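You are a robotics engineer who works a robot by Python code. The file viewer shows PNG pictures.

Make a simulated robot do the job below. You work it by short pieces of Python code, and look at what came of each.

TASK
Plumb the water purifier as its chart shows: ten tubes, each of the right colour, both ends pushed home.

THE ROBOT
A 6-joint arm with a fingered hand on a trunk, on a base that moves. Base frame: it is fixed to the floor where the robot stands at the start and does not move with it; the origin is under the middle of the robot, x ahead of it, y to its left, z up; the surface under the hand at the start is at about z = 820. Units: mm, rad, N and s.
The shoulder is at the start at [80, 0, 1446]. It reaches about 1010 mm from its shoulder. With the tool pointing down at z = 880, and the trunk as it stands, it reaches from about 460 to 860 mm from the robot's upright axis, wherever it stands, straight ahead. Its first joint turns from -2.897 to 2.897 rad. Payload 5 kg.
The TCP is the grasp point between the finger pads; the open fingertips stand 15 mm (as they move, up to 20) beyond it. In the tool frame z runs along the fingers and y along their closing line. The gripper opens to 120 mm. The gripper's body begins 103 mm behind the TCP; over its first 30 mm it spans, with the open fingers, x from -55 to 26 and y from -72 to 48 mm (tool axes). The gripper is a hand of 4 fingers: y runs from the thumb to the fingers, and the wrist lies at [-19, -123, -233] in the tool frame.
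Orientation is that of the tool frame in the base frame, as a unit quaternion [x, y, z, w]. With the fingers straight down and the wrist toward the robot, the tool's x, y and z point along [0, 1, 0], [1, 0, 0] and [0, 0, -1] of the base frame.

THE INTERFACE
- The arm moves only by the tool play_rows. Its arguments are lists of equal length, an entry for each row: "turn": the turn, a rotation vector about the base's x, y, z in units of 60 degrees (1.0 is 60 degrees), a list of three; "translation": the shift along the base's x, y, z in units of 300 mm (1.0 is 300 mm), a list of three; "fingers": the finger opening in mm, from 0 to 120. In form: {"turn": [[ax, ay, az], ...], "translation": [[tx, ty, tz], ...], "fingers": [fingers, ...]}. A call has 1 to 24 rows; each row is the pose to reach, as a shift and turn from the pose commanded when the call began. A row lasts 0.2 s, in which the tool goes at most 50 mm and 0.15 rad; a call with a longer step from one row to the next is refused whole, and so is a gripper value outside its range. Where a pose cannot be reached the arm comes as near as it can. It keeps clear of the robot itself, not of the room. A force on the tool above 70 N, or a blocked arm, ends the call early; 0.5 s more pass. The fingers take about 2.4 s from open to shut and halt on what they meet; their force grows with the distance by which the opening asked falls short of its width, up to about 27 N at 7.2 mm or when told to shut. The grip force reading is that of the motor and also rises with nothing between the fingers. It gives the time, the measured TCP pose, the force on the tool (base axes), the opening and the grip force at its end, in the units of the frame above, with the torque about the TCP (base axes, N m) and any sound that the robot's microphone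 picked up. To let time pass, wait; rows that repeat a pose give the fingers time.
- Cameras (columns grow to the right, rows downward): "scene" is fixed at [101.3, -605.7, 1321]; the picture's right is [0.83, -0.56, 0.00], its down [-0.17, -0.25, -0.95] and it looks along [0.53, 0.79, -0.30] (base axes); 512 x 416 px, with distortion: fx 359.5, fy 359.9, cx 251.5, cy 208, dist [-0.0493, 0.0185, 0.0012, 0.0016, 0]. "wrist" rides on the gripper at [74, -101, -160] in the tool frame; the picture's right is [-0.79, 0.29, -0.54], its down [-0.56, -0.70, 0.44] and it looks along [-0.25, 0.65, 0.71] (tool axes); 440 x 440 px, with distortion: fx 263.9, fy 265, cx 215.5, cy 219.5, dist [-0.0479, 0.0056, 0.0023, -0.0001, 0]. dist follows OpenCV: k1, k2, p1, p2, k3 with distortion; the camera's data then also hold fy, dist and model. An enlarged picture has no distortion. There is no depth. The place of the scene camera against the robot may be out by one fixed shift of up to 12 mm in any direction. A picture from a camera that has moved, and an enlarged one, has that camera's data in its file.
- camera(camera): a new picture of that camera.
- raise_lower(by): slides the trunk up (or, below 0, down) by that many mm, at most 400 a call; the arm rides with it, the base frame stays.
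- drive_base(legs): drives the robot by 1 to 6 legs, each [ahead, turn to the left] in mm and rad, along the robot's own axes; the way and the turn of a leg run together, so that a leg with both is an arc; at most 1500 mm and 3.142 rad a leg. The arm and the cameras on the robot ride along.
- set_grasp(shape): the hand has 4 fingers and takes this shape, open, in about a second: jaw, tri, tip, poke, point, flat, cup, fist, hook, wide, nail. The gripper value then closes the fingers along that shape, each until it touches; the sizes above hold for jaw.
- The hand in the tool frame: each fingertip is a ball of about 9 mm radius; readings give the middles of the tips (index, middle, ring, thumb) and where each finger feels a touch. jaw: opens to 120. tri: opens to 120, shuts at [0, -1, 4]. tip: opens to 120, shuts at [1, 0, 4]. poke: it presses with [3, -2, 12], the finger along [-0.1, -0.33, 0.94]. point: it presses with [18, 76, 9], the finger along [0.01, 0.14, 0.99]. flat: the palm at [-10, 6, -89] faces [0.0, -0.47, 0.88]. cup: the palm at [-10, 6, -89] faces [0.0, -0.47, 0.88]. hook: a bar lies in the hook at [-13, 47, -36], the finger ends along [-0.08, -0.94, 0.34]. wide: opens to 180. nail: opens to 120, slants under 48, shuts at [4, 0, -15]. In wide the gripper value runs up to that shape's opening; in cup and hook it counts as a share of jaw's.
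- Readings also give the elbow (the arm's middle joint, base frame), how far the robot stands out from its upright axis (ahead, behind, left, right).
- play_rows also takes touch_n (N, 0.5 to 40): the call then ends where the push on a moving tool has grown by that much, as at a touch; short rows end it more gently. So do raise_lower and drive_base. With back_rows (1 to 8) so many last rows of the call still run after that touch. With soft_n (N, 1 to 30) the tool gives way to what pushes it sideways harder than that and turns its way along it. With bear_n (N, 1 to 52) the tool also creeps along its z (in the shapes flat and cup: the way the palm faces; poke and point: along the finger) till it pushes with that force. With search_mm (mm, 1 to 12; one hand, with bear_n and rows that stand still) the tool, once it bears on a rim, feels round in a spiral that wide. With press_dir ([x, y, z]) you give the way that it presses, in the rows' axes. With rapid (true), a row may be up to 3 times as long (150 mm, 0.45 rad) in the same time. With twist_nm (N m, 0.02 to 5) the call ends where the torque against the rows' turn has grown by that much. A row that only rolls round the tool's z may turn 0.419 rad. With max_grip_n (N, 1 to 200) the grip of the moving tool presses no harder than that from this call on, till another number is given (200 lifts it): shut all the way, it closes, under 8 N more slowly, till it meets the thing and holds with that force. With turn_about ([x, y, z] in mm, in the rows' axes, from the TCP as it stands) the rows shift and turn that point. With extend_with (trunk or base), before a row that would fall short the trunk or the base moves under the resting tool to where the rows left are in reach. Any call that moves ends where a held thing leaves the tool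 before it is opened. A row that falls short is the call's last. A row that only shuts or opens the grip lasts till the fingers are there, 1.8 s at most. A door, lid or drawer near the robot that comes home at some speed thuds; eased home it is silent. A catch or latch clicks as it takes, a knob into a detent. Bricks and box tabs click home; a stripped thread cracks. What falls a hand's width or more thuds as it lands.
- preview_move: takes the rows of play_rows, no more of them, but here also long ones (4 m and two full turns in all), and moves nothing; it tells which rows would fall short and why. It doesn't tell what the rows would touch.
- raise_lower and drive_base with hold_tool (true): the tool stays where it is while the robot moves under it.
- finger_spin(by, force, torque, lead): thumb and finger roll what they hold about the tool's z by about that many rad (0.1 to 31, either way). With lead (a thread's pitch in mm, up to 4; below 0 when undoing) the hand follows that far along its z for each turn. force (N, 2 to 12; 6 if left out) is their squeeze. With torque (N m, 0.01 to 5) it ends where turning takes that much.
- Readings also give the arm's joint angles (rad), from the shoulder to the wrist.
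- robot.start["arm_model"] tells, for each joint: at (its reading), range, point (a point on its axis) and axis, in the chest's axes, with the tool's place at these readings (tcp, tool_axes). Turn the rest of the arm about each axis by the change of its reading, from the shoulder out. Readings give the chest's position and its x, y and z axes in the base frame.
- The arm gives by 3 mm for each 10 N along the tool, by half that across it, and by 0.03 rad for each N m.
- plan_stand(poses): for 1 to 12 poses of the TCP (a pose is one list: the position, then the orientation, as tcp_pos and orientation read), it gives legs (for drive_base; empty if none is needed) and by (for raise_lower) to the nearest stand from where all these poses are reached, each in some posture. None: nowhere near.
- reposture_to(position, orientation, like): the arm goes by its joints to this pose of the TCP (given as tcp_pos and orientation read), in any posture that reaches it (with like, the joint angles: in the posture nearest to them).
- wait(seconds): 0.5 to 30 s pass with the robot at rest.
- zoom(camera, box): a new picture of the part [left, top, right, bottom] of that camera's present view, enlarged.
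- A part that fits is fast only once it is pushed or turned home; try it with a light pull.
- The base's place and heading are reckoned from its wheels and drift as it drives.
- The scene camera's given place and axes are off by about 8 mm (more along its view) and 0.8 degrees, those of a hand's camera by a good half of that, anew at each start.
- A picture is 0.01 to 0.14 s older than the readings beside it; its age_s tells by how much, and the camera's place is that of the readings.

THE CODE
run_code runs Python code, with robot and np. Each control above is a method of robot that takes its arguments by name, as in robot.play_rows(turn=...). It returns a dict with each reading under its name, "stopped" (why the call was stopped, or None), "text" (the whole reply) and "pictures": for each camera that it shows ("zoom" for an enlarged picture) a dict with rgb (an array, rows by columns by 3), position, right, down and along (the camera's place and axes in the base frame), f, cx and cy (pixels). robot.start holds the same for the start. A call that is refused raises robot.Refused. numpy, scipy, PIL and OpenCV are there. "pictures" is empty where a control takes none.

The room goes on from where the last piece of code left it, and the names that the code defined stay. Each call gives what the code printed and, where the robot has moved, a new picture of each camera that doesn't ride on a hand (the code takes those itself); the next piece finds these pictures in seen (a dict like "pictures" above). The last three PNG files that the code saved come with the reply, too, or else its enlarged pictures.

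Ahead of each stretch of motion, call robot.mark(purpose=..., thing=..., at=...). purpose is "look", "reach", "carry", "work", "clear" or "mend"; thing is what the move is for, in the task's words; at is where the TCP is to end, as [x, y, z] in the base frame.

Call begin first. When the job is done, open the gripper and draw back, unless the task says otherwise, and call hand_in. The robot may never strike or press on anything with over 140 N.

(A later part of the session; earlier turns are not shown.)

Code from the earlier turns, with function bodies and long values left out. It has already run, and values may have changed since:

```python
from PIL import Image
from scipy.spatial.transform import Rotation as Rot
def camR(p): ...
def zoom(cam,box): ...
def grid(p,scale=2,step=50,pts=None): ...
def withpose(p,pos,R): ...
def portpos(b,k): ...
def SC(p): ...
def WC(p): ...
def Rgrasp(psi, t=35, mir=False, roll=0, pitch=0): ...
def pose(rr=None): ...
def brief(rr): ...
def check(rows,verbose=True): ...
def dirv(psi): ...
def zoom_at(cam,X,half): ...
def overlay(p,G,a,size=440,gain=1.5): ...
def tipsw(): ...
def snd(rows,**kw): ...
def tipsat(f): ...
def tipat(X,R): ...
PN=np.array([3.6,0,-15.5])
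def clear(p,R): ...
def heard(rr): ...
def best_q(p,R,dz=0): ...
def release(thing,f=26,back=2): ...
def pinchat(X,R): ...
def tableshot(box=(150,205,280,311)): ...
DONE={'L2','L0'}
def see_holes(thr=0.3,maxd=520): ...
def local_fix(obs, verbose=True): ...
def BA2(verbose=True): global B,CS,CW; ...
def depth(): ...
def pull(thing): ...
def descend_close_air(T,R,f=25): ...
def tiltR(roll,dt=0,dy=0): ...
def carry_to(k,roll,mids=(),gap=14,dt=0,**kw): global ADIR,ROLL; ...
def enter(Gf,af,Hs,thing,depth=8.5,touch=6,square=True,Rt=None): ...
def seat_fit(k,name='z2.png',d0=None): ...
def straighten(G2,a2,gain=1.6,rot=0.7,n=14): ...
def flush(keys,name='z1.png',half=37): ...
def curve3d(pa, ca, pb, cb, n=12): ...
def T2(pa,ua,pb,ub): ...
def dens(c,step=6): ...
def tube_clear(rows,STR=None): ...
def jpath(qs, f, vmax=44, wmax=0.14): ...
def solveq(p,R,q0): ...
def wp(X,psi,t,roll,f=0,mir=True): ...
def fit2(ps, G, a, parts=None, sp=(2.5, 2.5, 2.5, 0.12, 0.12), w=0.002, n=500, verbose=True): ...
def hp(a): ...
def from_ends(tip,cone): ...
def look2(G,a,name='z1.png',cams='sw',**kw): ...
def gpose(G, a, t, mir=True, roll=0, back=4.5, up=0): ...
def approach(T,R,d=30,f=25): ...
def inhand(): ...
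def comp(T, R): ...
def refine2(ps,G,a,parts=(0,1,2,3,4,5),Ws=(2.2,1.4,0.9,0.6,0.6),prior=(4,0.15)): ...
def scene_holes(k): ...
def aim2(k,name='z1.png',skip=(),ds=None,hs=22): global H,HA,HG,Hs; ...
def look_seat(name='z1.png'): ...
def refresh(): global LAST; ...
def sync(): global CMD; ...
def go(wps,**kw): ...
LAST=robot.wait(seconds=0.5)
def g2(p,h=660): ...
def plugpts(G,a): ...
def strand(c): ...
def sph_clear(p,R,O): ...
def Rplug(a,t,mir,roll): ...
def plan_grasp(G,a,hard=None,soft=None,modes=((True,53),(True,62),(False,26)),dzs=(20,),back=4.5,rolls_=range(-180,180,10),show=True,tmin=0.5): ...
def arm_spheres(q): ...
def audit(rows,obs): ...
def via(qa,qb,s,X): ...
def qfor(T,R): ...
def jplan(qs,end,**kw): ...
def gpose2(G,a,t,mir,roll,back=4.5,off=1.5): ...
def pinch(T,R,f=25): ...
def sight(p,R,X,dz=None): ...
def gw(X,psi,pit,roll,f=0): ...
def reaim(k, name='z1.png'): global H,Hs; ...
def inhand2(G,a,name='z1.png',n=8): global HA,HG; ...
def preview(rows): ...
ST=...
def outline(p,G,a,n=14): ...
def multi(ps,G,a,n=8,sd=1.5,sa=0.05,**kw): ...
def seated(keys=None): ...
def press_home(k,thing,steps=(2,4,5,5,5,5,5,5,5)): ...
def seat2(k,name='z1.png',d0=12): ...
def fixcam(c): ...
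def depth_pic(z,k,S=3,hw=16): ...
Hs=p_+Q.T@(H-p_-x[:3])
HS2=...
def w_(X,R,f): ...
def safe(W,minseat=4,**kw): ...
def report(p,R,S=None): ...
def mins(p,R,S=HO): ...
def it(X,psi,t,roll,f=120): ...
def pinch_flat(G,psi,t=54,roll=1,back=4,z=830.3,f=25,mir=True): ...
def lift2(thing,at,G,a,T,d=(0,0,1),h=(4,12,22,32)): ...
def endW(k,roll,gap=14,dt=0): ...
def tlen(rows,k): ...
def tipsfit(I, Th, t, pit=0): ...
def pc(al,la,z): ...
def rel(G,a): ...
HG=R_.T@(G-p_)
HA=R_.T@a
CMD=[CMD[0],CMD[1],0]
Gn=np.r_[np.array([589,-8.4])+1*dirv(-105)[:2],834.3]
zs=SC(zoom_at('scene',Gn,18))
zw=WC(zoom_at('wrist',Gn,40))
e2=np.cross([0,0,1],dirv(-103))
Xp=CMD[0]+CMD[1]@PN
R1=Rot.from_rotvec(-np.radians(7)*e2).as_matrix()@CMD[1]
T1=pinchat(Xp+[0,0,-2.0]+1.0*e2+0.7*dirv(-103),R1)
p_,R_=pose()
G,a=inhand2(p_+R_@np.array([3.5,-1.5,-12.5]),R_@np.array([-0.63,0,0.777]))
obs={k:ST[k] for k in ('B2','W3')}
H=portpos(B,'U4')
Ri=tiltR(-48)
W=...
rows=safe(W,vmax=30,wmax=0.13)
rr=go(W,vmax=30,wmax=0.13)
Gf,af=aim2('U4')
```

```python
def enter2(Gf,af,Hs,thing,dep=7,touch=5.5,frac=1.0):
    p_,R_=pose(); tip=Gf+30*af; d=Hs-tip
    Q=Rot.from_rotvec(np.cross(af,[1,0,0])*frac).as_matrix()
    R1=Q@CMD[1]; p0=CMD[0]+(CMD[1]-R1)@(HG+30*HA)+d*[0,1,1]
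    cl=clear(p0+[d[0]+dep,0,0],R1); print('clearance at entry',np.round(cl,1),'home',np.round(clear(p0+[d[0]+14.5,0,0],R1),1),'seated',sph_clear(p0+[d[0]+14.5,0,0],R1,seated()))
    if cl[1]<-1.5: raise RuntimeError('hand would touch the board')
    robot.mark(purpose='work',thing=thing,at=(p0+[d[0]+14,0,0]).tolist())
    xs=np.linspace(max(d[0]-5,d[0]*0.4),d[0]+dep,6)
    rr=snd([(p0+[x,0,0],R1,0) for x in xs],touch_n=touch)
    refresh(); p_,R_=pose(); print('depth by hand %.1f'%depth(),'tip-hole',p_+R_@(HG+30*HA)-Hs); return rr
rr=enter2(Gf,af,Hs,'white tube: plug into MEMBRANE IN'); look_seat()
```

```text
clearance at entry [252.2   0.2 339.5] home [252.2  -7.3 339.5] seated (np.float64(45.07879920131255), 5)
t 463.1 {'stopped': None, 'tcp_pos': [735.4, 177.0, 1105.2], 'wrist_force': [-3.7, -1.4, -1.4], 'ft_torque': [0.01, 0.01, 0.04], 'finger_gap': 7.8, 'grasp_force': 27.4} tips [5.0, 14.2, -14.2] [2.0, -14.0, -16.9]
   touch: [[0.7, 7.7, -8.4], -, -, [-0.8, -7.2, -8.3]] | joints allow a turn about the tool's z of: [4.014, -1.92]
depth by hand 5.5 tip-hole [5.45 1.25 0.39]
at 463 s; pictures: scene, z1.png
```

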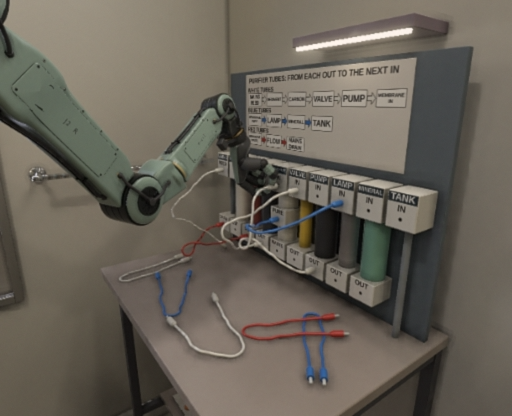

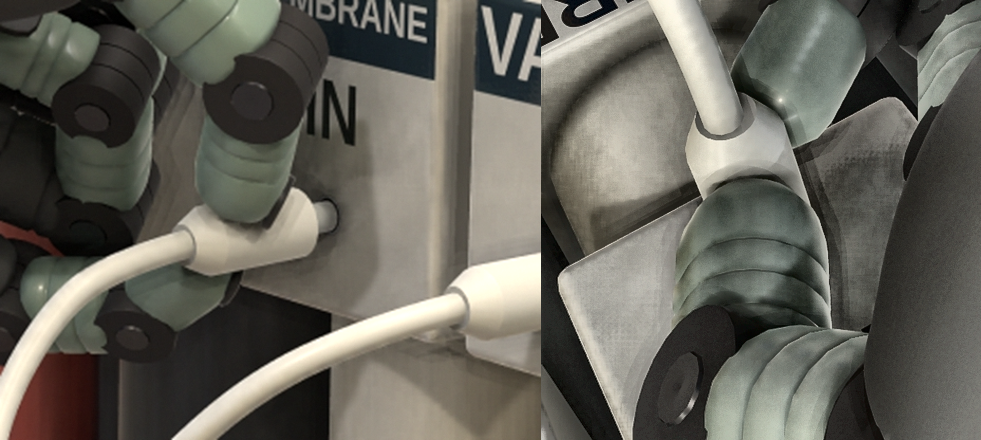

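```python
def lean(deg,n=4,adv=1.5,bear=6):
    global HG,HA
    p0,R0_=CMD[0].copy(),CMD[1].copy(); pv=HG+2*HA; s=np.sign(HA[0]); rows=[]
    for u in np.linspace(0,1,n+1)[1:]:
        Q=Rot.from_rotvec([0,s*np.radians(deg*u),0]).as_matrix(); R=R0_@Q
        rows.append((p0+(R0_-R)@pv+[adv*u,0,0],R,0))
    HG2=pv+Q.T@(HG-pv); HA2=Q.T@HA
    print('t after',np.degrees(np.arctan2(HA2[2],abs(HA2[0]))),'home clearance',np.round(clear(rows[-1][0]+[14.5-depth()-adv,0,0],rows[-1][1]),1))
    return rows,HG2,HA2
rows,HG2,HA2=lean(11); print(check(rows))
```

```text
t after 53.930124878069826 home clearance [247.9   0.3 344.4]
rows 4 ik True joint margin 0.39 max dq 0.04 q [-0.41  0.5   1.7  -0.22 -1.52 -1.88] clear table/board/wall [248.   2. 340.]
True
at 463 s; pictures: none, as the robot has not moved
```

```python
rr=snd(rows); HG,HA=HG2,HA2; refresh(); print('depth %.1f'%depth())
ok=press_home('U4','white tube: plug into MEMBRANE IN'); print(ok)
```

```text
t 464.3 {'stopped': None, 'tcp_pos': [738.7, 178.3, 1107.1], 'wrist_force': [-1.9, -1.9, -0.6], 'ft_torque': [-0.05, -0.02, 0.0], 'finger_gap': 7.4, 'grasp_force': 26.4} tips [5.0, 14.2, -14.2] [2.4, -13.9, -15.8]
   touch: [[2.1, 7.7, -8.2], -, -, [1.1, -7.0, -8.9]] | joints allow a turn about the tool's z of: [1.396, -1.571]
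depth 7.1
t 466.3 {'stopped': None, 'tcp_pos': [742.5, 180.2, 1107.7], 'wrist_force': [-14.2, -0.3, 0.5], 'ft_torque': [0.01, -0.01, 0.01], 'finger_gap': 8.6, 'grasp_force': 26.8} tips [4.8, 12.7, -15.0] [2.7, -14.1, -16.3]
   mean force: [-13.13, -0.23, 0.46] | touch: [[3.9, 6.8, -8.3], -, -, [3.9, -8.1, -8.1]] | joints allow a turn about the tool's z of: [1.396, -1.745]
depth 10.2
t 468.7 {'stopped': None, 'tcp_pos': [746.5, 181.3, 1110.0], 'wrist_force': [-14.0, 2.1, 3.2], 'ft_torque': [0.03, -0.02, -0.06], 'finger_gap': 7.3, 'grasp_force': 27.0} tips [8.0, 12.7, -14.7] [3.0, -13.9, -17.1]
   touch: [[6.2, 7.3, -8.4], -, -, [5.3, -9.1, -6.1]] | joints allow a turn about the tool's z of: [1.396, -1.745]
depth 14.2
False
at 469 s; pictures: scene, z1.png
```

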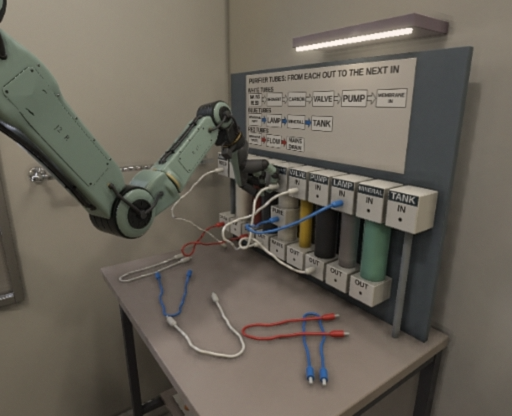

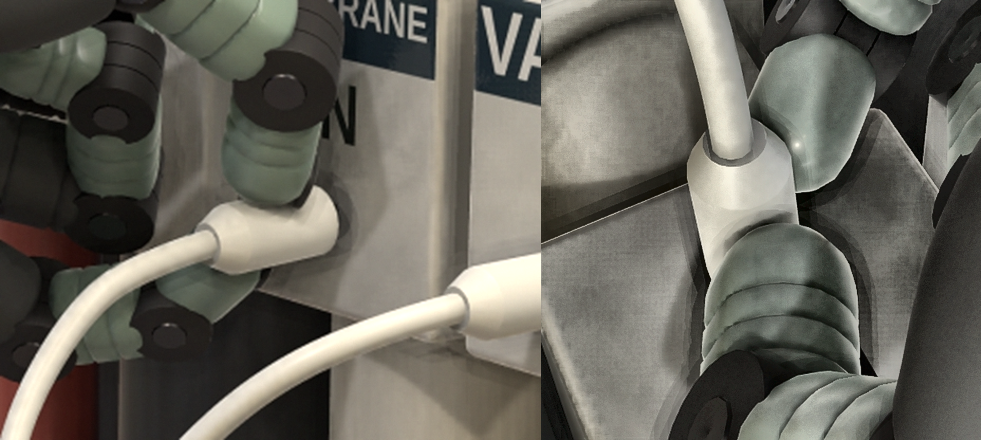

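```python
def seat2(k,d0=10,name='z1.png',n=8,cams='sw'):
    H_=portpos(B,k); refresh(); p_,R_=pose(); obs_=see_holes(thr=0.6); x=local_fix(obs_) if len(obs_)>1 else np.zeros(6); Q=Rot.from_rotvec(x[3:]).as_matrix(); ps=[]
    G0=H_-[30-d0,0,0]
    if 's' in cams: c=SC(zoom_at('scene',G0+[8,0,0],18)); ps.append(withpose(c,np.array(c['position'])+scene_holes(k),camR(c)))
    if 'w' in cams: c=WC(zoom_at('wrist',G0,40)); ps.append(withpose(c,p_+x[:3]+Q@(np.array(c['position'])-p_),Q@camR(c)))
    out=[]
    for d in (d0-3,d0,d0+3):
        for dy,dz in ((0,0),(.1,0),(-.1,0),(0,.1),(0,-.1)):
            a=np.array([1.,dy,dz]); a/=np.linalg.norm(a); out.append(refine2(ps,H_-(30-d)*a,a,parts=(0,1,3,5)))
    out.sort(key=lambda o:-sum(o[2]))
    for G,a,ng in out[:4]: print(ng,'depth %.1f'%((G+30*a)[0]-H_[0]),'at face',(G+a*(H_[0]-G[0])/a[0]-H_)[1:].round(1),'axis',np.degrees(a[1:]).round(1),'in hand',(R_.T@(Q.T@(G-p_-x[:3]))).round(1))
    G,a,_=out[0]; Image.fromarray(np.hstack([np.array(overlay(p,G,a)) for p in ps])).save(name); return p_+Q.T@(G-p_-x[:3]),Q.T@a
G2,a2=seat2('U4')
```

```text
holes [('L1', 1.04, [0.1, 0.0]), ('L4', 1.15, [0.3, -0.2]), ('L5', 1.16, [-0.3, 0.2])] fix [-0.94 -0.22  0.44] [-0.    0.23 -0.01] sd [1.2  0.76 0.8 ]
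scene holes []
[102, 69] depth 9.3 at face [-1.1 -0.2] axis [3.3 1.1] in hand [ 12.1  -0.4 -12.9]
[99, 68] depth 9.3 at face [-1.1 -0.2] axis [3.3 1.1] in hand [ 12.1  -0.4 -12.9]
[98, 69] depth 9.4 at face [-1.1 -0.2] axis [3.3 1.1] in hand [ 12.1  -0.4 -12.9]
[97, 68] depth 9.4 at face [-1.1 -0.2] axis [3.3 1.1] in hand [ 12.1  -0.4 -12.9]
at 469 s; pictures: z1.png
```

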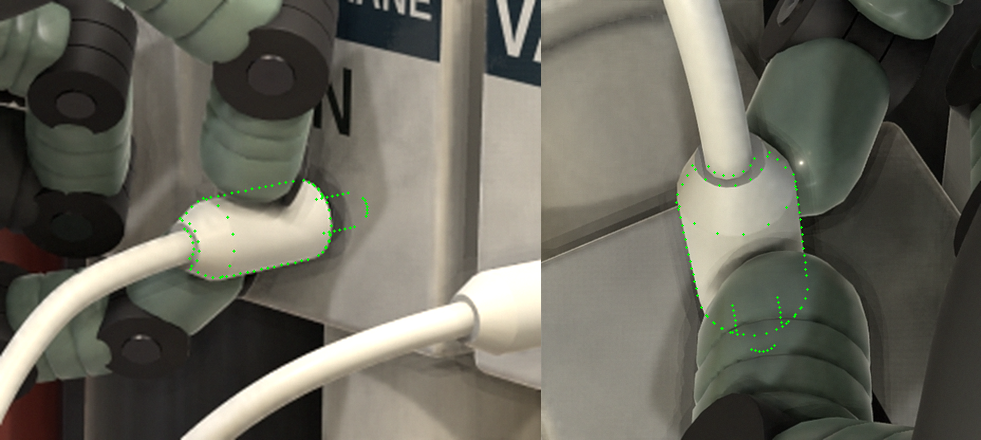

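```python
T,R=gpose2(G2,np.array([1.,0.02,0.01])/np.linalg.norm([1,0.02,0.01]),55,True,-48,back=3.5,off=0); p_,R_=pose(); print(T-p_,np.degrees(Rot.from_matrix(R@R_.T).magnitude()),clear(T+[5.5,0,0],R))
F=np.array(LAST['wrist_force']); robot.mark(purpose='mend',thing='white tube: re-centre the pinch on the plug in MEMBRANE IN',at=T.tolist())
sync(); p0,R0_=CMD[0].copy(),CMD[1].copy()
rr=snd([(p0-[1,0,0],R0_,0),(p0-[1,0,0],R0_,20),((p0+T)/2,R,20),(T,R,20)]); refresh()
G2,a2=seat2('U4',d0=9); rel(G2,a2); p_,R_=pose(); h=R_.T@(G2-p_)-PN; ha=R_.T@a2; print('along',h@ha,'off',h@np.array([ha[2],0,-ha[0]]),'side',h[1])
```

```text
[-6.14 -5.92 -5.33] 2.5738477826641692 (np.float64(244.34688552289686), np.float64(2.84795360946066), np.float64(349.3385111347768))
t 470.8 {'stopped': None, 'tcp_pos': [746.6, 172.7, 1102.5], 'wrist_force': [-0.3, -0.5, 0.5], 'ft_torque': [-0.01, -0.02, 0.02], 'finger_gap': 21.0, 'grasp_force': 0.0} tips [3.8, 18.9, -14.3] [3.1, -20.7, -16.8]
   joints allow a turn about the tool's z of: [1.396, -1.571]
holes [('L1', 1.02, [0.2, 0.0]), ('L5', 1.17, [-0.2, 0.0])] fix [-0.52 -1.3   0.62] [-0.02  0.13 -0.05] sd [1.1  0.93 0.96]
scene holes []
[66, 70] depth 9.8 at face [-0.5 -0.2] axis [2.5 1.5] in hand [  1.2   1.6 -18.9]
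[64, 71] depth 9.8 at face [-0.5 -0.2] axis [2.5 1.5] in hand [  1.2   1.6 -18.9]
[63, 71] depth 9.8 at face [-0.5 -0.2] axis [2.5 1.5] in hand [  1.2   1.6 -18.9]
[64, 70] depth 9.8 at face [-0.5 -0.2] axis [2.4 1.6] in hand [  1.2   1.6 -18.9]
tips along/side/up [[2.1, 7.9, -16.1], [0.6, -16.9, 14.8]]
along -1.3073406390307534 off -3.9363292516569715 side 1.6090493295568706
at 471 s; pictures: scene, z1.png
```

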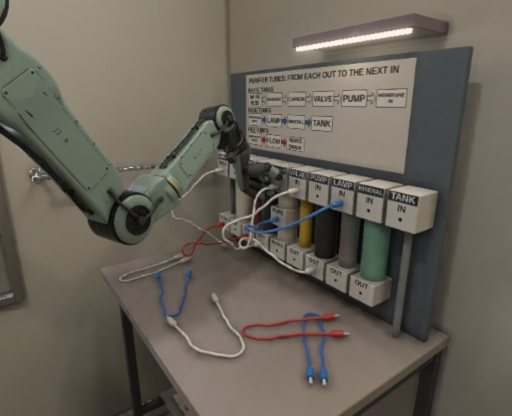

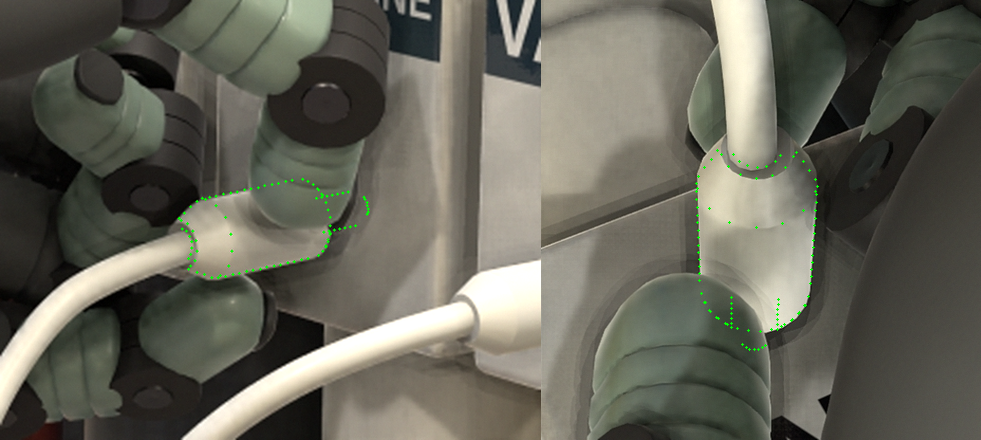

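```python
T,R=gpose2(G2,a2,55,True,-48,back=3.5,off=-0.5); p_,R_=pose(); print(T-p_,clear(T+[5,0,0],R)); Tc,Rc=comp(T,R)
rr=snd([((CMD[0]+Tc)/2,Rc,20),(Tc,Rc,20),(Tc,Rc,0),(Tc,Rc,0)],max_grip_n=5)
assert rr['finger_gap']>6.5
rr=snd([(Tc,Rc,0)]*2,max_grip_n=200)
G2,a2=seat2('U4',d0=9.5); p_,R_=pose(); HG=R_.T@(G2-p_); HA=R_.T@a2; inhand(); Hs=G2+30*a2-[9.6,0,0]
```

```text
[-4.83  3.75  1.25] (np.float64(243.10654058123623), np.float64(4.762340966523993), np.float64(348.9135375908627))
t 473.1 {'stopped': None, 'tcp_pos': [741.8, 177.7, 1102.3], 'wrist_force': [0.3, 0.8, 0.1], 'ft_torque': [0.03, 0.0, -0.01], 'finger_gap': 8.6, 'grasp_force': 4.6} tips [5.0, 12.3, -14.4] [3.4, -17.1, -16.7]
   mean force: [-0.21, 0.4, 0.26] | touch: [[3.2, 4.7, -14.9], -, -, [3.1, -10.1, -17.7]] | joints allow a turn about the tool's z of: [1.396, -1.571]
t 474.0 {'stopped': None, 'tcp_pos': [741.7, 176.7, 1102.5], 'wrist_force': [-1.6, -1.2, 0.7], 'ft_torque': [0.02, 0.02, 0.0], 'finger_gap': 6.5, 'grasp_force': 26.8} tips [5.3, 10.9, -14.7] [2.6, -15.8, -16.5]
   mean force: [-0.78, -0.07, 0.0] | touch: [[1.3, 5.2, -10.0], -, -, [-1.1, -8.5, -11.7]] | joints allow a turn about the tool's z of: [1.396, -1.571]
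holes [('L1', 1.02, [0.2, 0.0]), ('L5', 1.16, [-0.2, -0.0])] fix [-0.82 -1.32  0.49] [-0.02  0.19 -0.05] sd [1.17 0.94 0.94]
scene holes []
[91, 40] depth 9.1 at face [-1.1 -0.1] axis [2.  1.1] in hand [  1.5  -1.9 -14.1]
[91, 40] depth 9.1 at face [-1.1 -0.1] axis [1.9 1.1] in hand [  1.5  -1.9 -14.1]
[89, 41] depth 9.1 at face [-1.1 -0.1] axis [2.  1.1] in hand [  1.4  -1.9 -14.1]
[89, 40] depth 9.1 at face [-1.1 -0.1] axis [2.  1.2] in hand [  1.4  -1.9 -14.1]
in hand [  1.45  -1.91 -14.08] t 55.4 yaw 0.0
at 474 s; pictures: scene, z1.png
```

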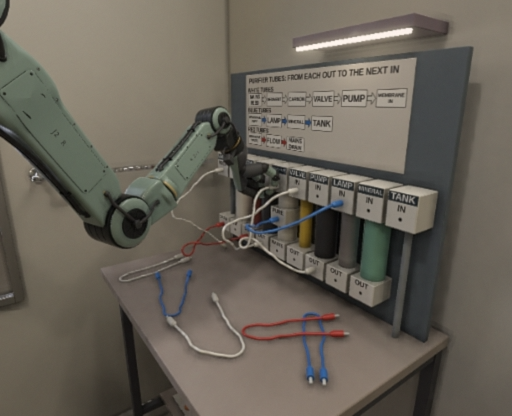

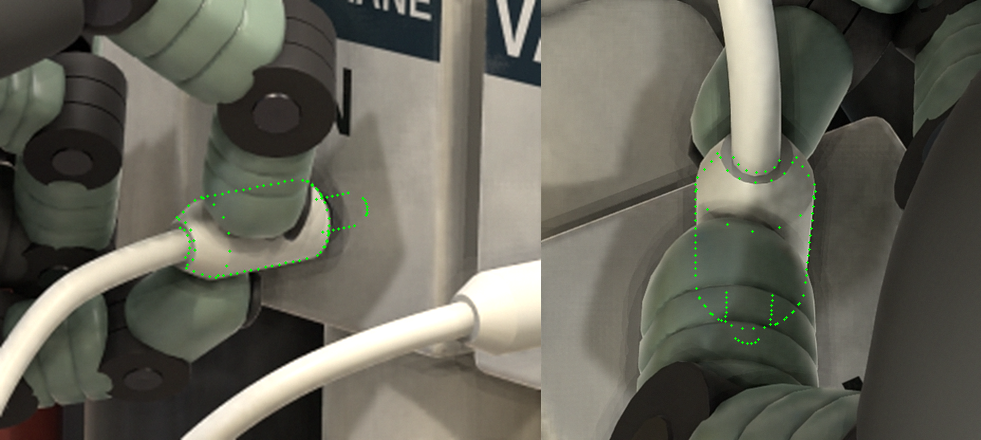

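```python
robot.mark(purpose='work',thing='white tube: plug into MEMBRANE IN',at=(pose()[0]+[5,0,0]).tolist())
CMD=[CMD[0],CMD[1],0]
rr=snd([(CMD[0]+[dx,0.8,0.3],CMD[1],0) for dx in (2,4,6,7,7,7,7,7,7)],bear_n=15,press_dir=[1,0,0]); print('depth %.1f'%depth(),heard(rr))
look_seat()
```

```text
t 475.9 {'stopped': None, 'tcp_pos': [748.4, 177.3, 1102.3], 'wrist_force': [-15.3, -2.5, -0.1], 'ft_torque': [-0.02, -0.04, 0.07], 'finger_gap': 7.8, 'grasp_force': 27.2} tips [5.3, 10.9, -14.7] [4.1, -18.1, -16.8]
   mean force: [-13.0, -1.68, -0.04] | touch: [[1.2, 5.1, -8.9], -, -, [0.4, -10.4, -11.0]] | joints allow a turn about the tool's z of: [1.396, -1.571] | heard: snap
depth 14.1 True
at 476 s; pictures: scene, z1.png
```

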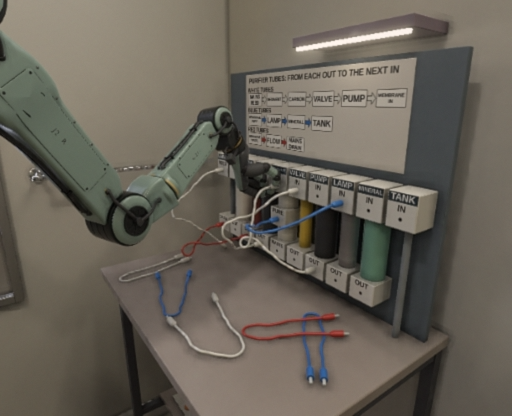

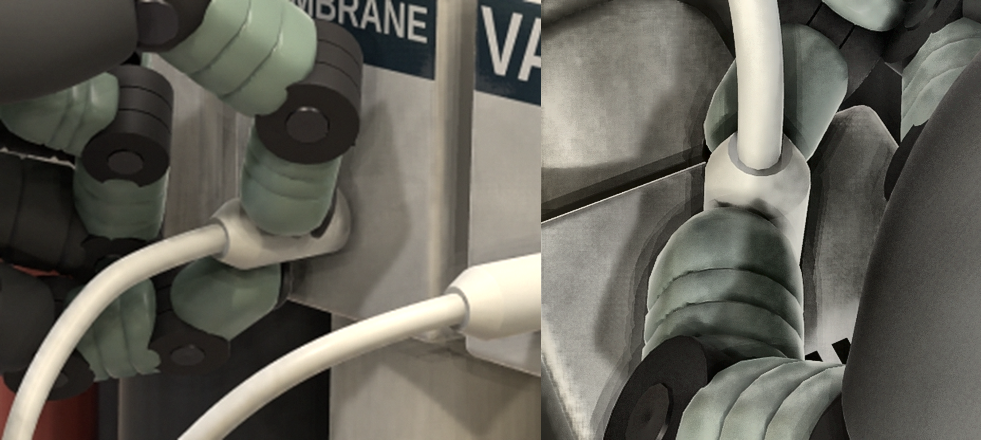

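```python
pull('white tube: plug in MEMBRANE IN'); DONE.add('U4')
release('white tube: plug in MEMBRANE IN'); p_,R_=pose()
n=-(R_[:,2]-R_[0,2]*np.array([1.,0,0])); n/=np.linalg.norm(n); print(n)
W=[(p_+18*n+[-4,0,0],R_,26),(p_+36*n+[-22,0,0],R_,26)]; rows=safe(W,vmax=25,minseat=-3); rr=go(W,vmax=25,quiet=True); brief(rr)
flush(['U4','U5','L6','M4','L3','L2']); Image.fromarray(tableshot((190,130,370,300))).save('b.png')
wc=robot.camera(camera='wrist')['pictures']['wrist']; grid(wc,2).save('c.png')
```

```text
pull 4.5 N, hand moved -1.9
[-0.    0.74  0.67]
rows 4 ik True joint margin 0.46 max dq 0.03 q [-0.46  0.49  1.78 -0.22 -1.54 -1.91] clear table/board/wall [247.   7. 321.]
seated plugs 4.0 board 5.4
settled by [ 0.01 -1.03 -0.26]
pose off by [-1.63 -0.99  1.91] -> resync
t 479.0 {'stopped': None, 'tcp_pos': [723.0, 205.0, 1129.0], 'wrist_force': [0.1, 0.3, 0.7], 'ft_torque': [-0.02, -0.04, 0.03], 'finger_gap': 27.1, 'grasp_force': 0.1} tips [4.2, 22.7, -14.1] [3.2, -23.3, -16.4]
   joints allow a turn about the tool's z of: [1.396, -1.571]
at 479 s; pictures: scene, z1.png, b.png, c.png
```

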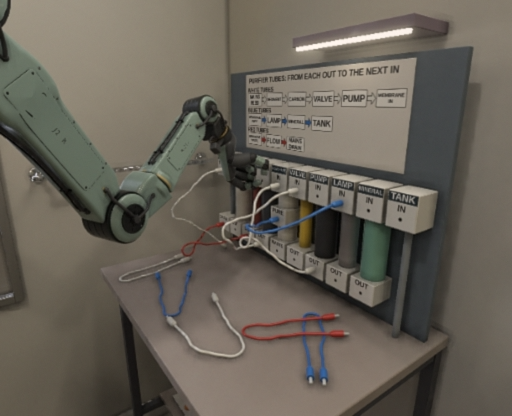

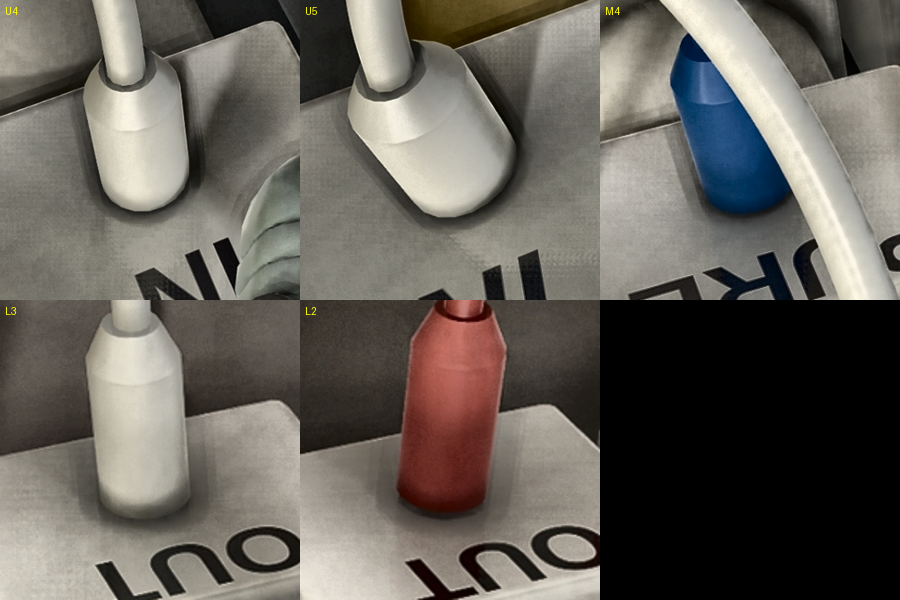

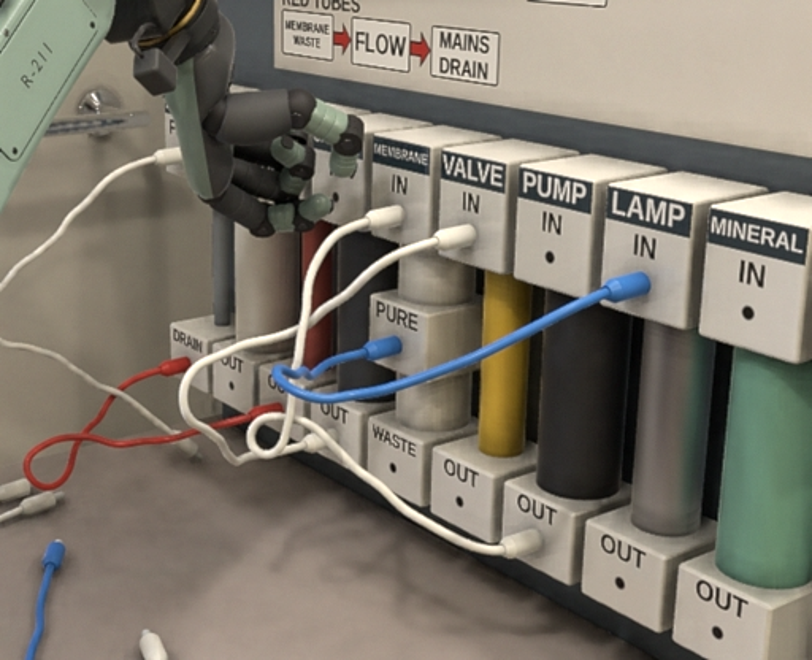

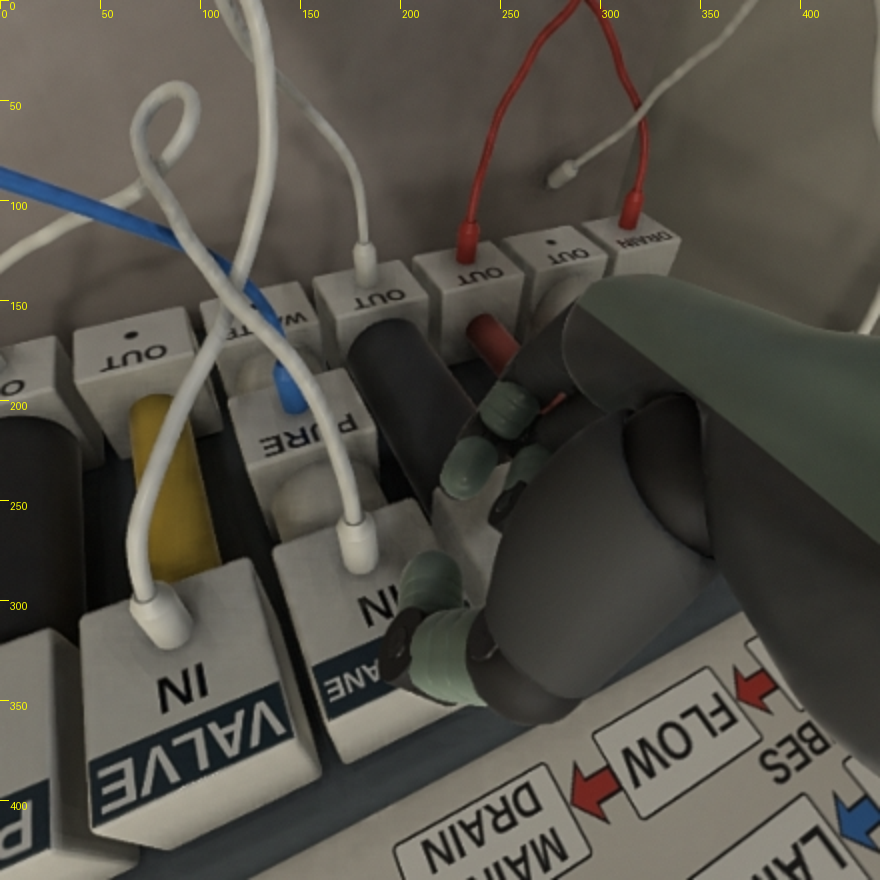

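```python
zsA=SC(zoom('scene',[205,175,345,289])); grid(zsA,2,25).save('a.png'); wcA=WC(robot.camera(camera='wrist')['pictures']['wrist']); grid(wcA,2,25).save('b.png')
```

```text
at 479 s; pictures: a.png, b.png
```

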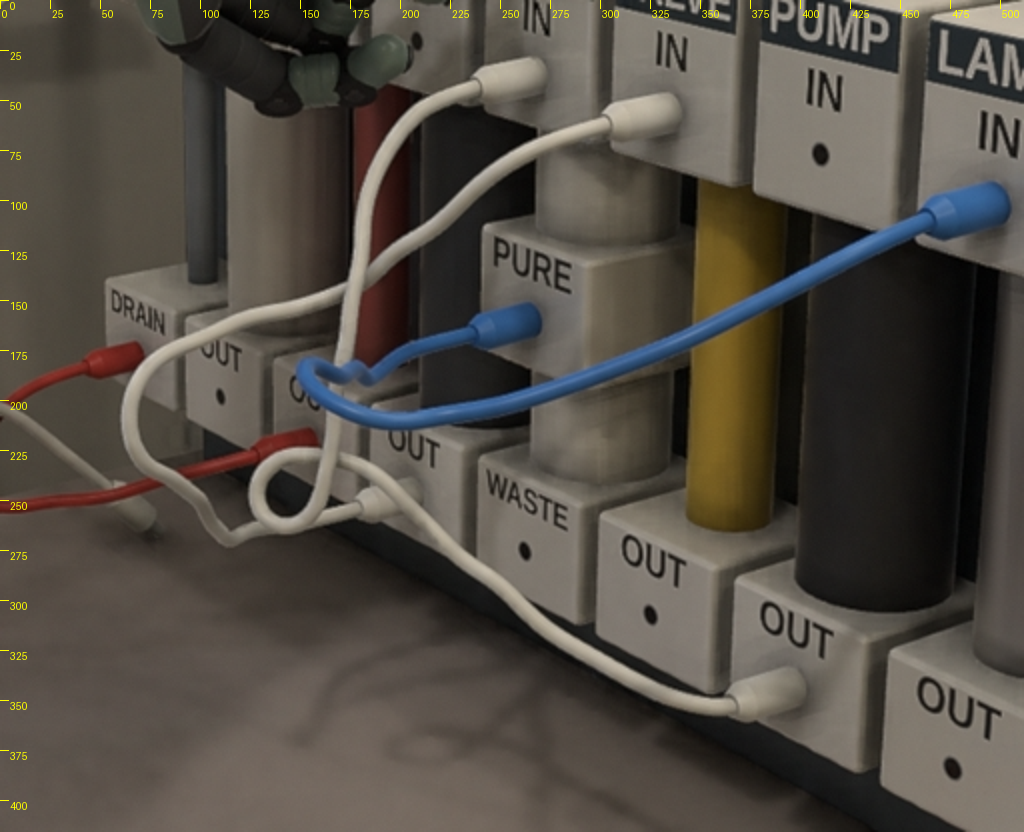

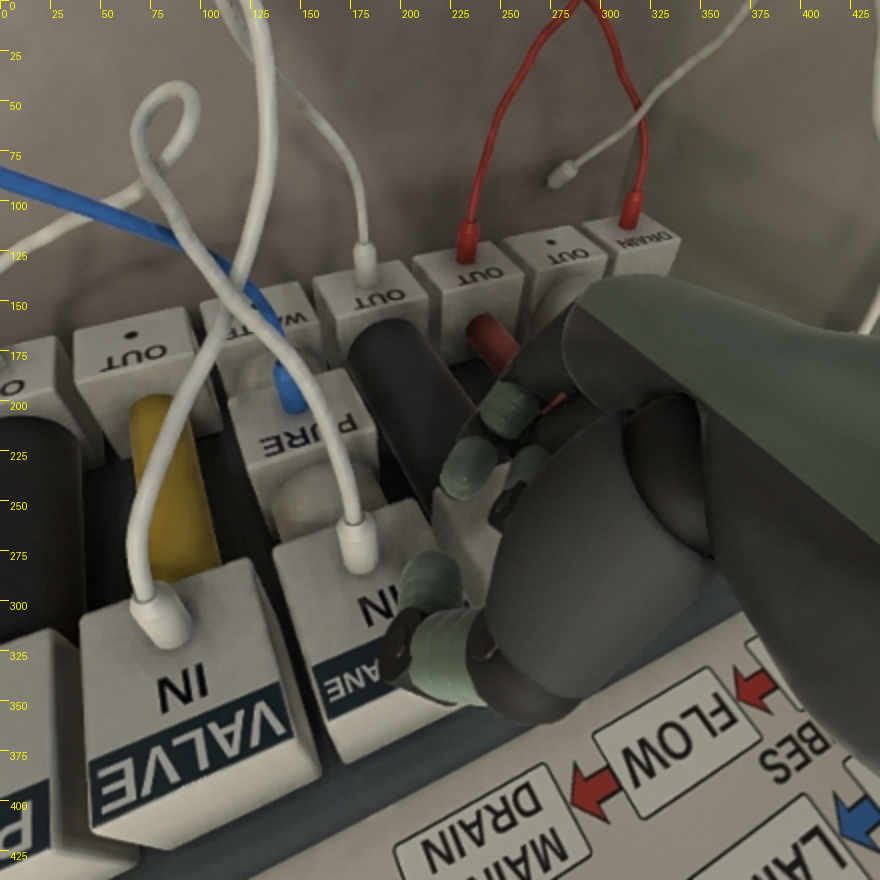

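```python
c1=curve3d(zsA,[(238,45),(210,55),(190,80),(180,120),(174,165),(167,210),(160,245),(147,262)],wcA,[(177,258),(170,220),(150,182),(120,150),(95,118),(75,85),(69,65),(78,48),(90,44)],n=10); print(c1.round(0))
c2=curve3d(zsA,[(128,250),(135,232),(160,227),(190,240),(220,272),(250,293),(280,320)],wcA,[(90,44),(97,55),(90,72),(75,90),(50,105),(25,117),(0,133)],n=8); print(c2.round(0))
c3=curve3d(zsA,[(303,62),(260,77),(220,110),(180,140),(130,156),(85,175),(68,195)],wcA,[(72,298),(69,265),(85,215),(110,170),(125,125),(133,75),(130,20),(126,0)],n=8); print(c3.round(0))
c4=curve3d(zsA,[(180,254),(150,262),(115,270),(100,250),(75,235)],wcA,[(182,120),(178,90),(160,62),(135,35),(118,10),(112,0)],n=6); print(c4.round(0))
c5=curve3d(zsA,[(236,166),(205,174),(183,190),(165,185),(152,182)],wcA,[(142,182),(132,155),(110,130),(60,108),(0,87)],n=6); print(c5.round(0))
print(T2(zsA,(66,255),wcA,(281,88)))
```

```text
[[ 721.  180. 1107.    0.]
 [ 696.  181. 1103.    0.]
 [ 678.  179. 1090.    0.]
 [ 666.  174. 1073.    0.]
 [ 654.  163. 1056.    0.]
 [ 646.  156. 1038.    0.]
 [ 639.  151. 1019.    0.]
 [ 632.  147. 1001.    0.]
 [ 626.  145.  981.    0.]
 [ 617.  151.  963.    0.]]
[[610. 165. 969.   0.]
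 [621. 163. 984.   0.]
 [636. 146. 986.   0.]
 [646. 129. 977.   0.]
 [655. 119. 961.   0.]
 [663. 102. 952.   0.]
 [672.  86. 942.   0.]
 [681.  74. 929.   0.]]
[[ 722.  104. 1109.    0.]
 [ 694.  112. 1102.    0.]
 [ 678.  128. 1084.    0.]
 [ 667.  149. 1061.    0.]
 [ 650.  167. 1044.    0.]
 [ 625.  180. 1037.    0.]
 [ 596.  186. 1029.    0.]
 [ 577.  191. 1012.    2.]]
[[720. 256. 910.   1.]
 [697. 256. 910.   0.]
 [667. 248. 914.   0.]
 [629. 220. 932.   0.]
 [603. 198. 962.   0.]
 [580. 187. 981.   2.]]
[[ 719.  178. 1011.    0.]
 [ 701.  177. 1012.    0.]
 [ 682.  173. 1011.    0.]
 [ 658.  158. 1009.    0.]
 [ 610.  109. 1035.    1.]
 [ 603.  113. 1041.    6.]]
[731.  468.6 836.4   0.1]
at 479 s; pictures: none, as the robot has not moved
```

```python
ST['W5']=strand(np.vstack([c1[:,:3],c2[:,:3],[(700,45,914),(722,28,909)]]))
ST['W3']=strand(np.vstack([c3[:,:3],c4[::-1,:3]]))
ST['B2']=strand(np.array([(722,182,1009),(682,173,1011),(658,158,1009),(615,112,1012),(575,65,1015),(585,29,1017),(620,13,1029),(674,-24,1077),(722,-49,1108)]))
def survey(k,modes=((True,54),(True,62),(False,25),(False,35)),rolls=range(-100,101,15),keys=('B2','W3','W5'),dz=20):
    H_=portpos(B,k); S=seated()
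    for mir,t in modes:
        for roll in rolls:
            R=Rgrasp(0,t,mir,roll); T=pinchat(H_-[19,0,0],R); cl=clear(T,R)
            if cl[0]<0: continue
            q=best_q(T,R,dz); q0=best_q(T-[60,0,0],R,dz)
            if not q or not q0: continue
            A=arm_spheres(np.array(q[0])); Sx=np.vstack([np.c_[T+HS2[:,:3]@R.T,HS2[:,3]],A])
            so=[]
            for kk in keys:
                O=ST[kk]; d=(np.linalg.norm(Sx[:,None,:3]-O[None,:,:3],axis=2)-O[None,:,3]-Sx[:,3:4]).min(1); so.append('%s %.0f(%d)'%(kk,d.min(),d.argmin()))
            print('mir' if mir else 'std',t,roll,'table %.0f board %.0f'%cl[:2],'seat %.0f(%d)'%sph_clear(T,R,S),*so,'margin',q[1],q0[1],'arm low %.0f'%(A[:,2]-A[:,3]).min(),'sight',sight(T-[28,0,0],R,H_-[20,0,0]))
print('L4'); survey('L4')
print('L5'); survey('L5')
```

```text
2 12(7) W3 -16(27) W5 29(7) margin 0.97 0.88 arm low 1031 sight 6(1)
mir 54 -40 table 54 board 2 seat 6(11) B2 9(15) W3 -25(15) W5 1(15) margin 1.04 0.97 arm low 1027 sight -0(5)
mir 54 -25 table 67 board 2 seat 5(3) B2 -12(15) W3 -31(15) W5 -26(15) margin 1.11 0.99 arm low 1020 sight -11(5)
mir 54 -10 table 77 board 2 seat 4(3) B2 -32(15) W3 -2(15) W5 -27(15) margin 0.99 1.0 arm low 1011 sight -1(5)
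mir 54 5 table 77 board 7 seat 5(28) B2 -31(17) W3 13(3) W5 -6(15) margin 0.81 0.88 arm low 1002 sight 5(6)
mir 54 20 table 66 board 8 seat -2(12) B2 -37(17) W3 29(3) W5 -4(14) margin 0.58 0.67 arm low 964 sight -10(17)
mir 54 35 table 38 board 7 seat 6(12) B2 -2(12) W3 36(4) W5 -5(14) margin 0.35 0.46 arm low 924 sight -2(15)
mir 54 50 table 9 board 7 seat 24(21) B2 12(27) W3 43(4) W5 -13(13) margin 0.13 0.28 arm low 882 sight -4(13)
mir 62 -100 table 18 board 11 seat 15(10) B2 44(5) W3 -21(14) W5 57(7) margin 0.64 0.79 arm low 973 sight 20(1)
mir 62 -85 table 21 board 9 seat 14(10) B2 36(6) W3 -17(14) W5 44(7) margin 0.94 0.85 arm low 1002 sight 16(1)
mir 62 -70 table 27 board 9 seat -1(22) B2 23(7) W3 -19(29) W5 32(7) margin 1.02 0.93 arm low 1021 sight 11(1)
mir 62 -55 table 37 board 9 seat -2(21) B2 15(7) W3 -18(16) W5 16(15) margin 1.09 1.01 arm low 1021 sight 6(1)
mir 62 -40 table 50 board 9 seat 6(11) B2 7(15) W3 -28(15) W5 -2(15) margin 1.07 1.0 arm low 1015 sight -1(5)
mir 62 -25 table 65 board 9 seat 9(3) B2 -13(15) W3 -16(15) W5 -21(15) margin 0.97 0.98 arm low 1009 sight -11(5)
mir 62 -10 table 75 board 9 seat 4(3) B2 -31(15) W3 -1(4) W5 -22(15) margin 0.8 0.88 arm low 1000 sight -1(5)
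mir 62 5 table 75 board 11 seat 13(3) B2 -41(16) W3 10(4) W5 -7(15) margin 0.57 0.65 arm low 977 sight 7(1)
mir 62 20 table 45 board 11 seat 11(12) B2 -14(17) W3 19(4) W5 -7(13) margin 0.33 0.41 arm low 941 sight 12(1)
mir 62 35 table 17 board 11 seat 14(12) B2 -1(12) W3 26(4) W5 -16(13) margin 0.11 0.21 arm low 907 sight 11(10)
std 25 -10 table 74 board 9 seat -5(30) B2 -8(30) W3 15(6) W5 9(12) margin 0.4 0.35 arm low 1038 sight -7(2)
std 25 5 table 79 board 5 seat -3(14) B2 -7(14) W3 17(15) W5 1(12) margin 0.52 0.39 arm low 1066 sight -4(3)
std 25 20 table 70 board 5 seat -1(14) B2 -16(14) W3 -14(15) W5 -6(15) margin 0.55 0.44 arm low 1063 sight -7(26)
std 25 35 table 61 board 5 seat -8(7) B2 -7(7) W3 -43(15) W5 -39(15) margin 0.6 0.5 arm low 1057 sight -13(4)
std 25 50 table 54 board 6 seat -4(18) B2 -14(15) W3 -12(15) W5 -20(15) margin 0.67 0.59 arm low 1045 sight -14(30)
std 25 65 table 39 board 6 seat 21(18) B2 -9(15) W3 15(16) W5 -18(13) margin 0.75 0.68 arm low 1035 sight -8(14)
std 25 80 table 26 board 10 seat 32(6) B2 -29(17) W3 55(16) W5 -6(14) margin 0.82 0.76 arm low 1019 sight -16(15)
std 25 95 table 17 board 10 seat 37(14) B2 -30(17) W3 59(23) W5 -9(14) margin 0.86 0.8 arm low 977 sight -45(17)
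std 35 -10 table 73 board 9 seat 11(30) B2 1(30) W3 6(13) W5 12(12) margin 0.47 0.44 arm low 1015 sight -6(2)
std 35 5 table 71 board 9 seat 14(14) B2 2(14) W3 11(13) W5 3(27) margin 0.59 0.49 arm low 1045 sight -5(3)
std 35 20 table 62 board 9 seat 13(14) B2 -12(14) W3 -17(15) W5 -2(13) margin 0.65 0.55 arm low 1044 sight -2(26)
std 35 35 table 55 board 10 seat -2(18) B2 -6(15) W3 -39(15) W5 -21(15) margin 0.69 0.62 arm low 1041 sight -4(4)
std 35 50 table 49 board 10 seat 3(18) B2 -26(15) W3 -11(15) W5 -31(15) margin 0.74 0.71 arm low 1031 sight -1(30)
std 35 65 table 38 board 10 seat 21(7) B2 -34(15) W3 19(15) W5 -10(15) margin 0.82 0.78 arm low 1021 sight 4(14)
std 35 80 table 26 board 11 seat 33(6) B2 -17(16) W3 50(15) W5 -16(14) margin 0.95 0.9 arm low 1010 sight 0(14)
std 35 95 table 17 board 11 seat 39(5) B2 -44(17) W3 52(23) W5 -6(14) margin 0.99 0.95 arm low 979 sight -32(17)
L5
mir 54 -100 table 17 board 6 seat 43(13) B2 31(7) W3 -27(15) W5 13(15) margin 0.71 0.77 arm low 972 sight 18(1)
mir 54 -85 table 21 board 3 seat 41(15) B2 13(15) W3 -15(16) W5 -6(15) margin 0.91 0.81 arm low 1004 sight 14(1)
mir 54 -70 table 29 board 2 seat 34(15) B2 -10(15) W3 -41(16) W5 -17(15) margin 0.94 0.86 arm low 1021 sight 10(1)
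mir 54 -55 table 40 board 2 seat 24(13) B2 -25(15) W3 -15(15) W5 -35(15) margin 0.98 0.91 arm low 1024 sight 5(1)
mir 54 -40 table 54 board 2 seat 23(13) B2 -25(15) W3 7(15) W5 -20(14) margin 1.02 0.95 arm low 1022 sight -2(5)
mir 54 -25 table 67 board 2 seat 23(28) B2 -13(15) W3 32(15) W5 -12(14) margin 0.94 0.94 arm low 1016 sight -10(5)
mir 54 -10 table 77 board 2 seat 17(5) B2 -22(16) W3 45(28) W5 -16(30) margin 0.83 0.87 arm low 1011 sight 1(6)
mir 54 5 table 77 board 7 seat 14(5) B2 -31(16) W3 51(12) W5 -17(30) margin 0.69 0.74 arm low 998 sight 3(17)
mir 54 20 table 66 board 8 seat 7(6) B2 0(15) W3 58(12) W5 -13(6) margin 0.53 0.61 arm low 963 sight -20(17)
mir 54 35 table 38 board 7 seat 9(6) B2 30(15) W3 71(27) W5 -7(4) margin 0.37 0.47 arm low 922 sight -5(15)
mir 54 50 table 9 board 7 seat 19(7) B2 42(4) W3 81(4) W5 -3(4) margin 0.15 0.34 arm low 884 sight -10(13)
mir 62 -100 table 18 board 11 seat 52(7) B2 30(7) W3 -37(15) W5 -6(15) margin 0.91 0.86 arm low 970 sight 18(1)
mir 62 -85 table 21 board 9 seat 51(15) B2 11(15) W3 -39(16) W5 -23(15) margin 1.0 0.92 arm low 999 sight 14(1)
mir 62 -70 table 27 board 9 seat 49(15) B2 -10(15) W3 -31(16) W5 -27(15) margin 1.01 0.98 arm low 1010 sight 10(1)
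mir 62 -55 table 37 board 9 seat 39(13) B2 -28(15) W3 3(15) W5 -24(15) margin 0.94 0.97 arm low 1013 sight 4(1)
mir 62 -40 table 50 board 9 seat 35(5) B2 -38(15) W3 25(15) W5 -11(14) margin 0.87 0.91 arm low 1010 sight -3(5)
mir 62 -25 table 65 board 9 seat 25(5) B2 -23(15) W3 40(13) W5 -6(14) margin 0.77 0.81 arm low 1005 sight -10(5)
mir 62 -10 table 75 board 9 seat 17(5) B2 -40(16) W3 48(28) W5 -16(29) margin 0.63 0.68 arm low 998 sight 1(5)
mir 62 5 table 75 board 11 seat 15(5) B2 -23(16) W3 51(12) W5 -11(30) margin 0.48 0.53 arm low 977 sight 7(1)
mir 62 20 table 45 board 11 seat 9(6) B2 10(15) W3 58(12) W5 -11(6) margin 0.31 0.39 arm low 942 sight 8(15)
mir 62 35 table 17 board 11 seat 14(6) B2 36(4) W3 72(27) W5 -15(4) margin 0.17 0.26 arm low 904 sight 9(10)
std 25 -10 table 74 board 9 seat 13(15) B2 -15(15) W3 -14(15) W5 -17(13) margin 0.51 0.39 arm low 1030 sight -7(2)
std 25 5 table 79 board 5 seat 7(18) B2 -18(15) W3 -34(15) W5 -38(15) margin 0.53 0.42 arm low 1054 sight -0(3)
std 25 20 table 70 board 5 seat -1(3) B2 -4(15) W3 -13(16) W5 -12(15) margin 0.55 0.46 arm low 1050 sight -3(4)
std 25 35 table 61 board 5 seat -6(18) B2 10(15) W3 2(16) W5 -4(3) margin 0.59 0.5 arm low 1050 sight -8(4)
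std 25 50 table 54 board 6 seat -8(26) B2 6(15) W3 36(16) W5 -8(25) margin 0.63 0.56 arm low 1041 sight -18(30)
std 25 65 table 39 board 6 seat -9(4) B2 -34(16) W3 76(16) W5 -3(4) margin 0.69 0.61 arm low 1033 sight -12(14)
std 25 80 table 26 board 10 seat -5(30) B2 -18(16) W3 112(6) W5 1(30) margin 0.73 0.66 arm low 1021 sight -24(15)
std 25 95 table 17 board 10 seat 2(30) B2 26(16) W3 122(5) W5 7(30) margin 0.75 0.67 arm low 978 sight -42(31)
std 35 -25 table 62 board 9 seat 26(14) B2 7(14) W3 -13(15) W5 -13(28) margin 0.48 0.45 arm low 976 sight -5(2)
std 35 -10 table 73 board 9 seat 26(2) B2 -5(15) W3 -13(16) W5 -14(13) margin 0.6 0.5 arm low 1008 sight -6(2)
std 35 5 table 71 board 9 seat 13(18) B2 -23(15) W3 -33(16) W5 -33(15) margin 0.63 0.54 arm low 1035 sight -3(26)
std 35 20 table 62 board 9 seat -0(3) B2 -25(15) W3 -5(16) W5 -20(15) margin 0.67 0.59 arm low 1036 sight -5(4)
std 35 35 table 55 board 10 seat -2(18) B2 -14(15) W3 0(18) W5 -6(25) margin 0.71 0.64 arm low 1033 sight -4(4)
std 35 50 table 49 board 10 seat -2(26) B2 2(15) W3 43(16) W5 -3(26) margin 0.76 0.7 arm low 1027 sight -5(30)
std 35 65 table 38 board 10 seat 0(4) B2 -24(16) W3 77(16) W5 3(4) margin 0.82 0.76 arm low 1019 sight -3(14)
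std 35 80 table 26 board 11 seat 5(30) B2 -26(16) W3 108(7) W5 5(30) margin 0.86 0.8 arm low 1010 sight -4(15)
std 35 95 table 17 board 11 seat 11(30) B2 12(16) W3 115(23) W5 12(30) margin 0.87 0.82 arm low 975 sight -45(17)
at 479 s; pictures: none, as the robot has not moved
```

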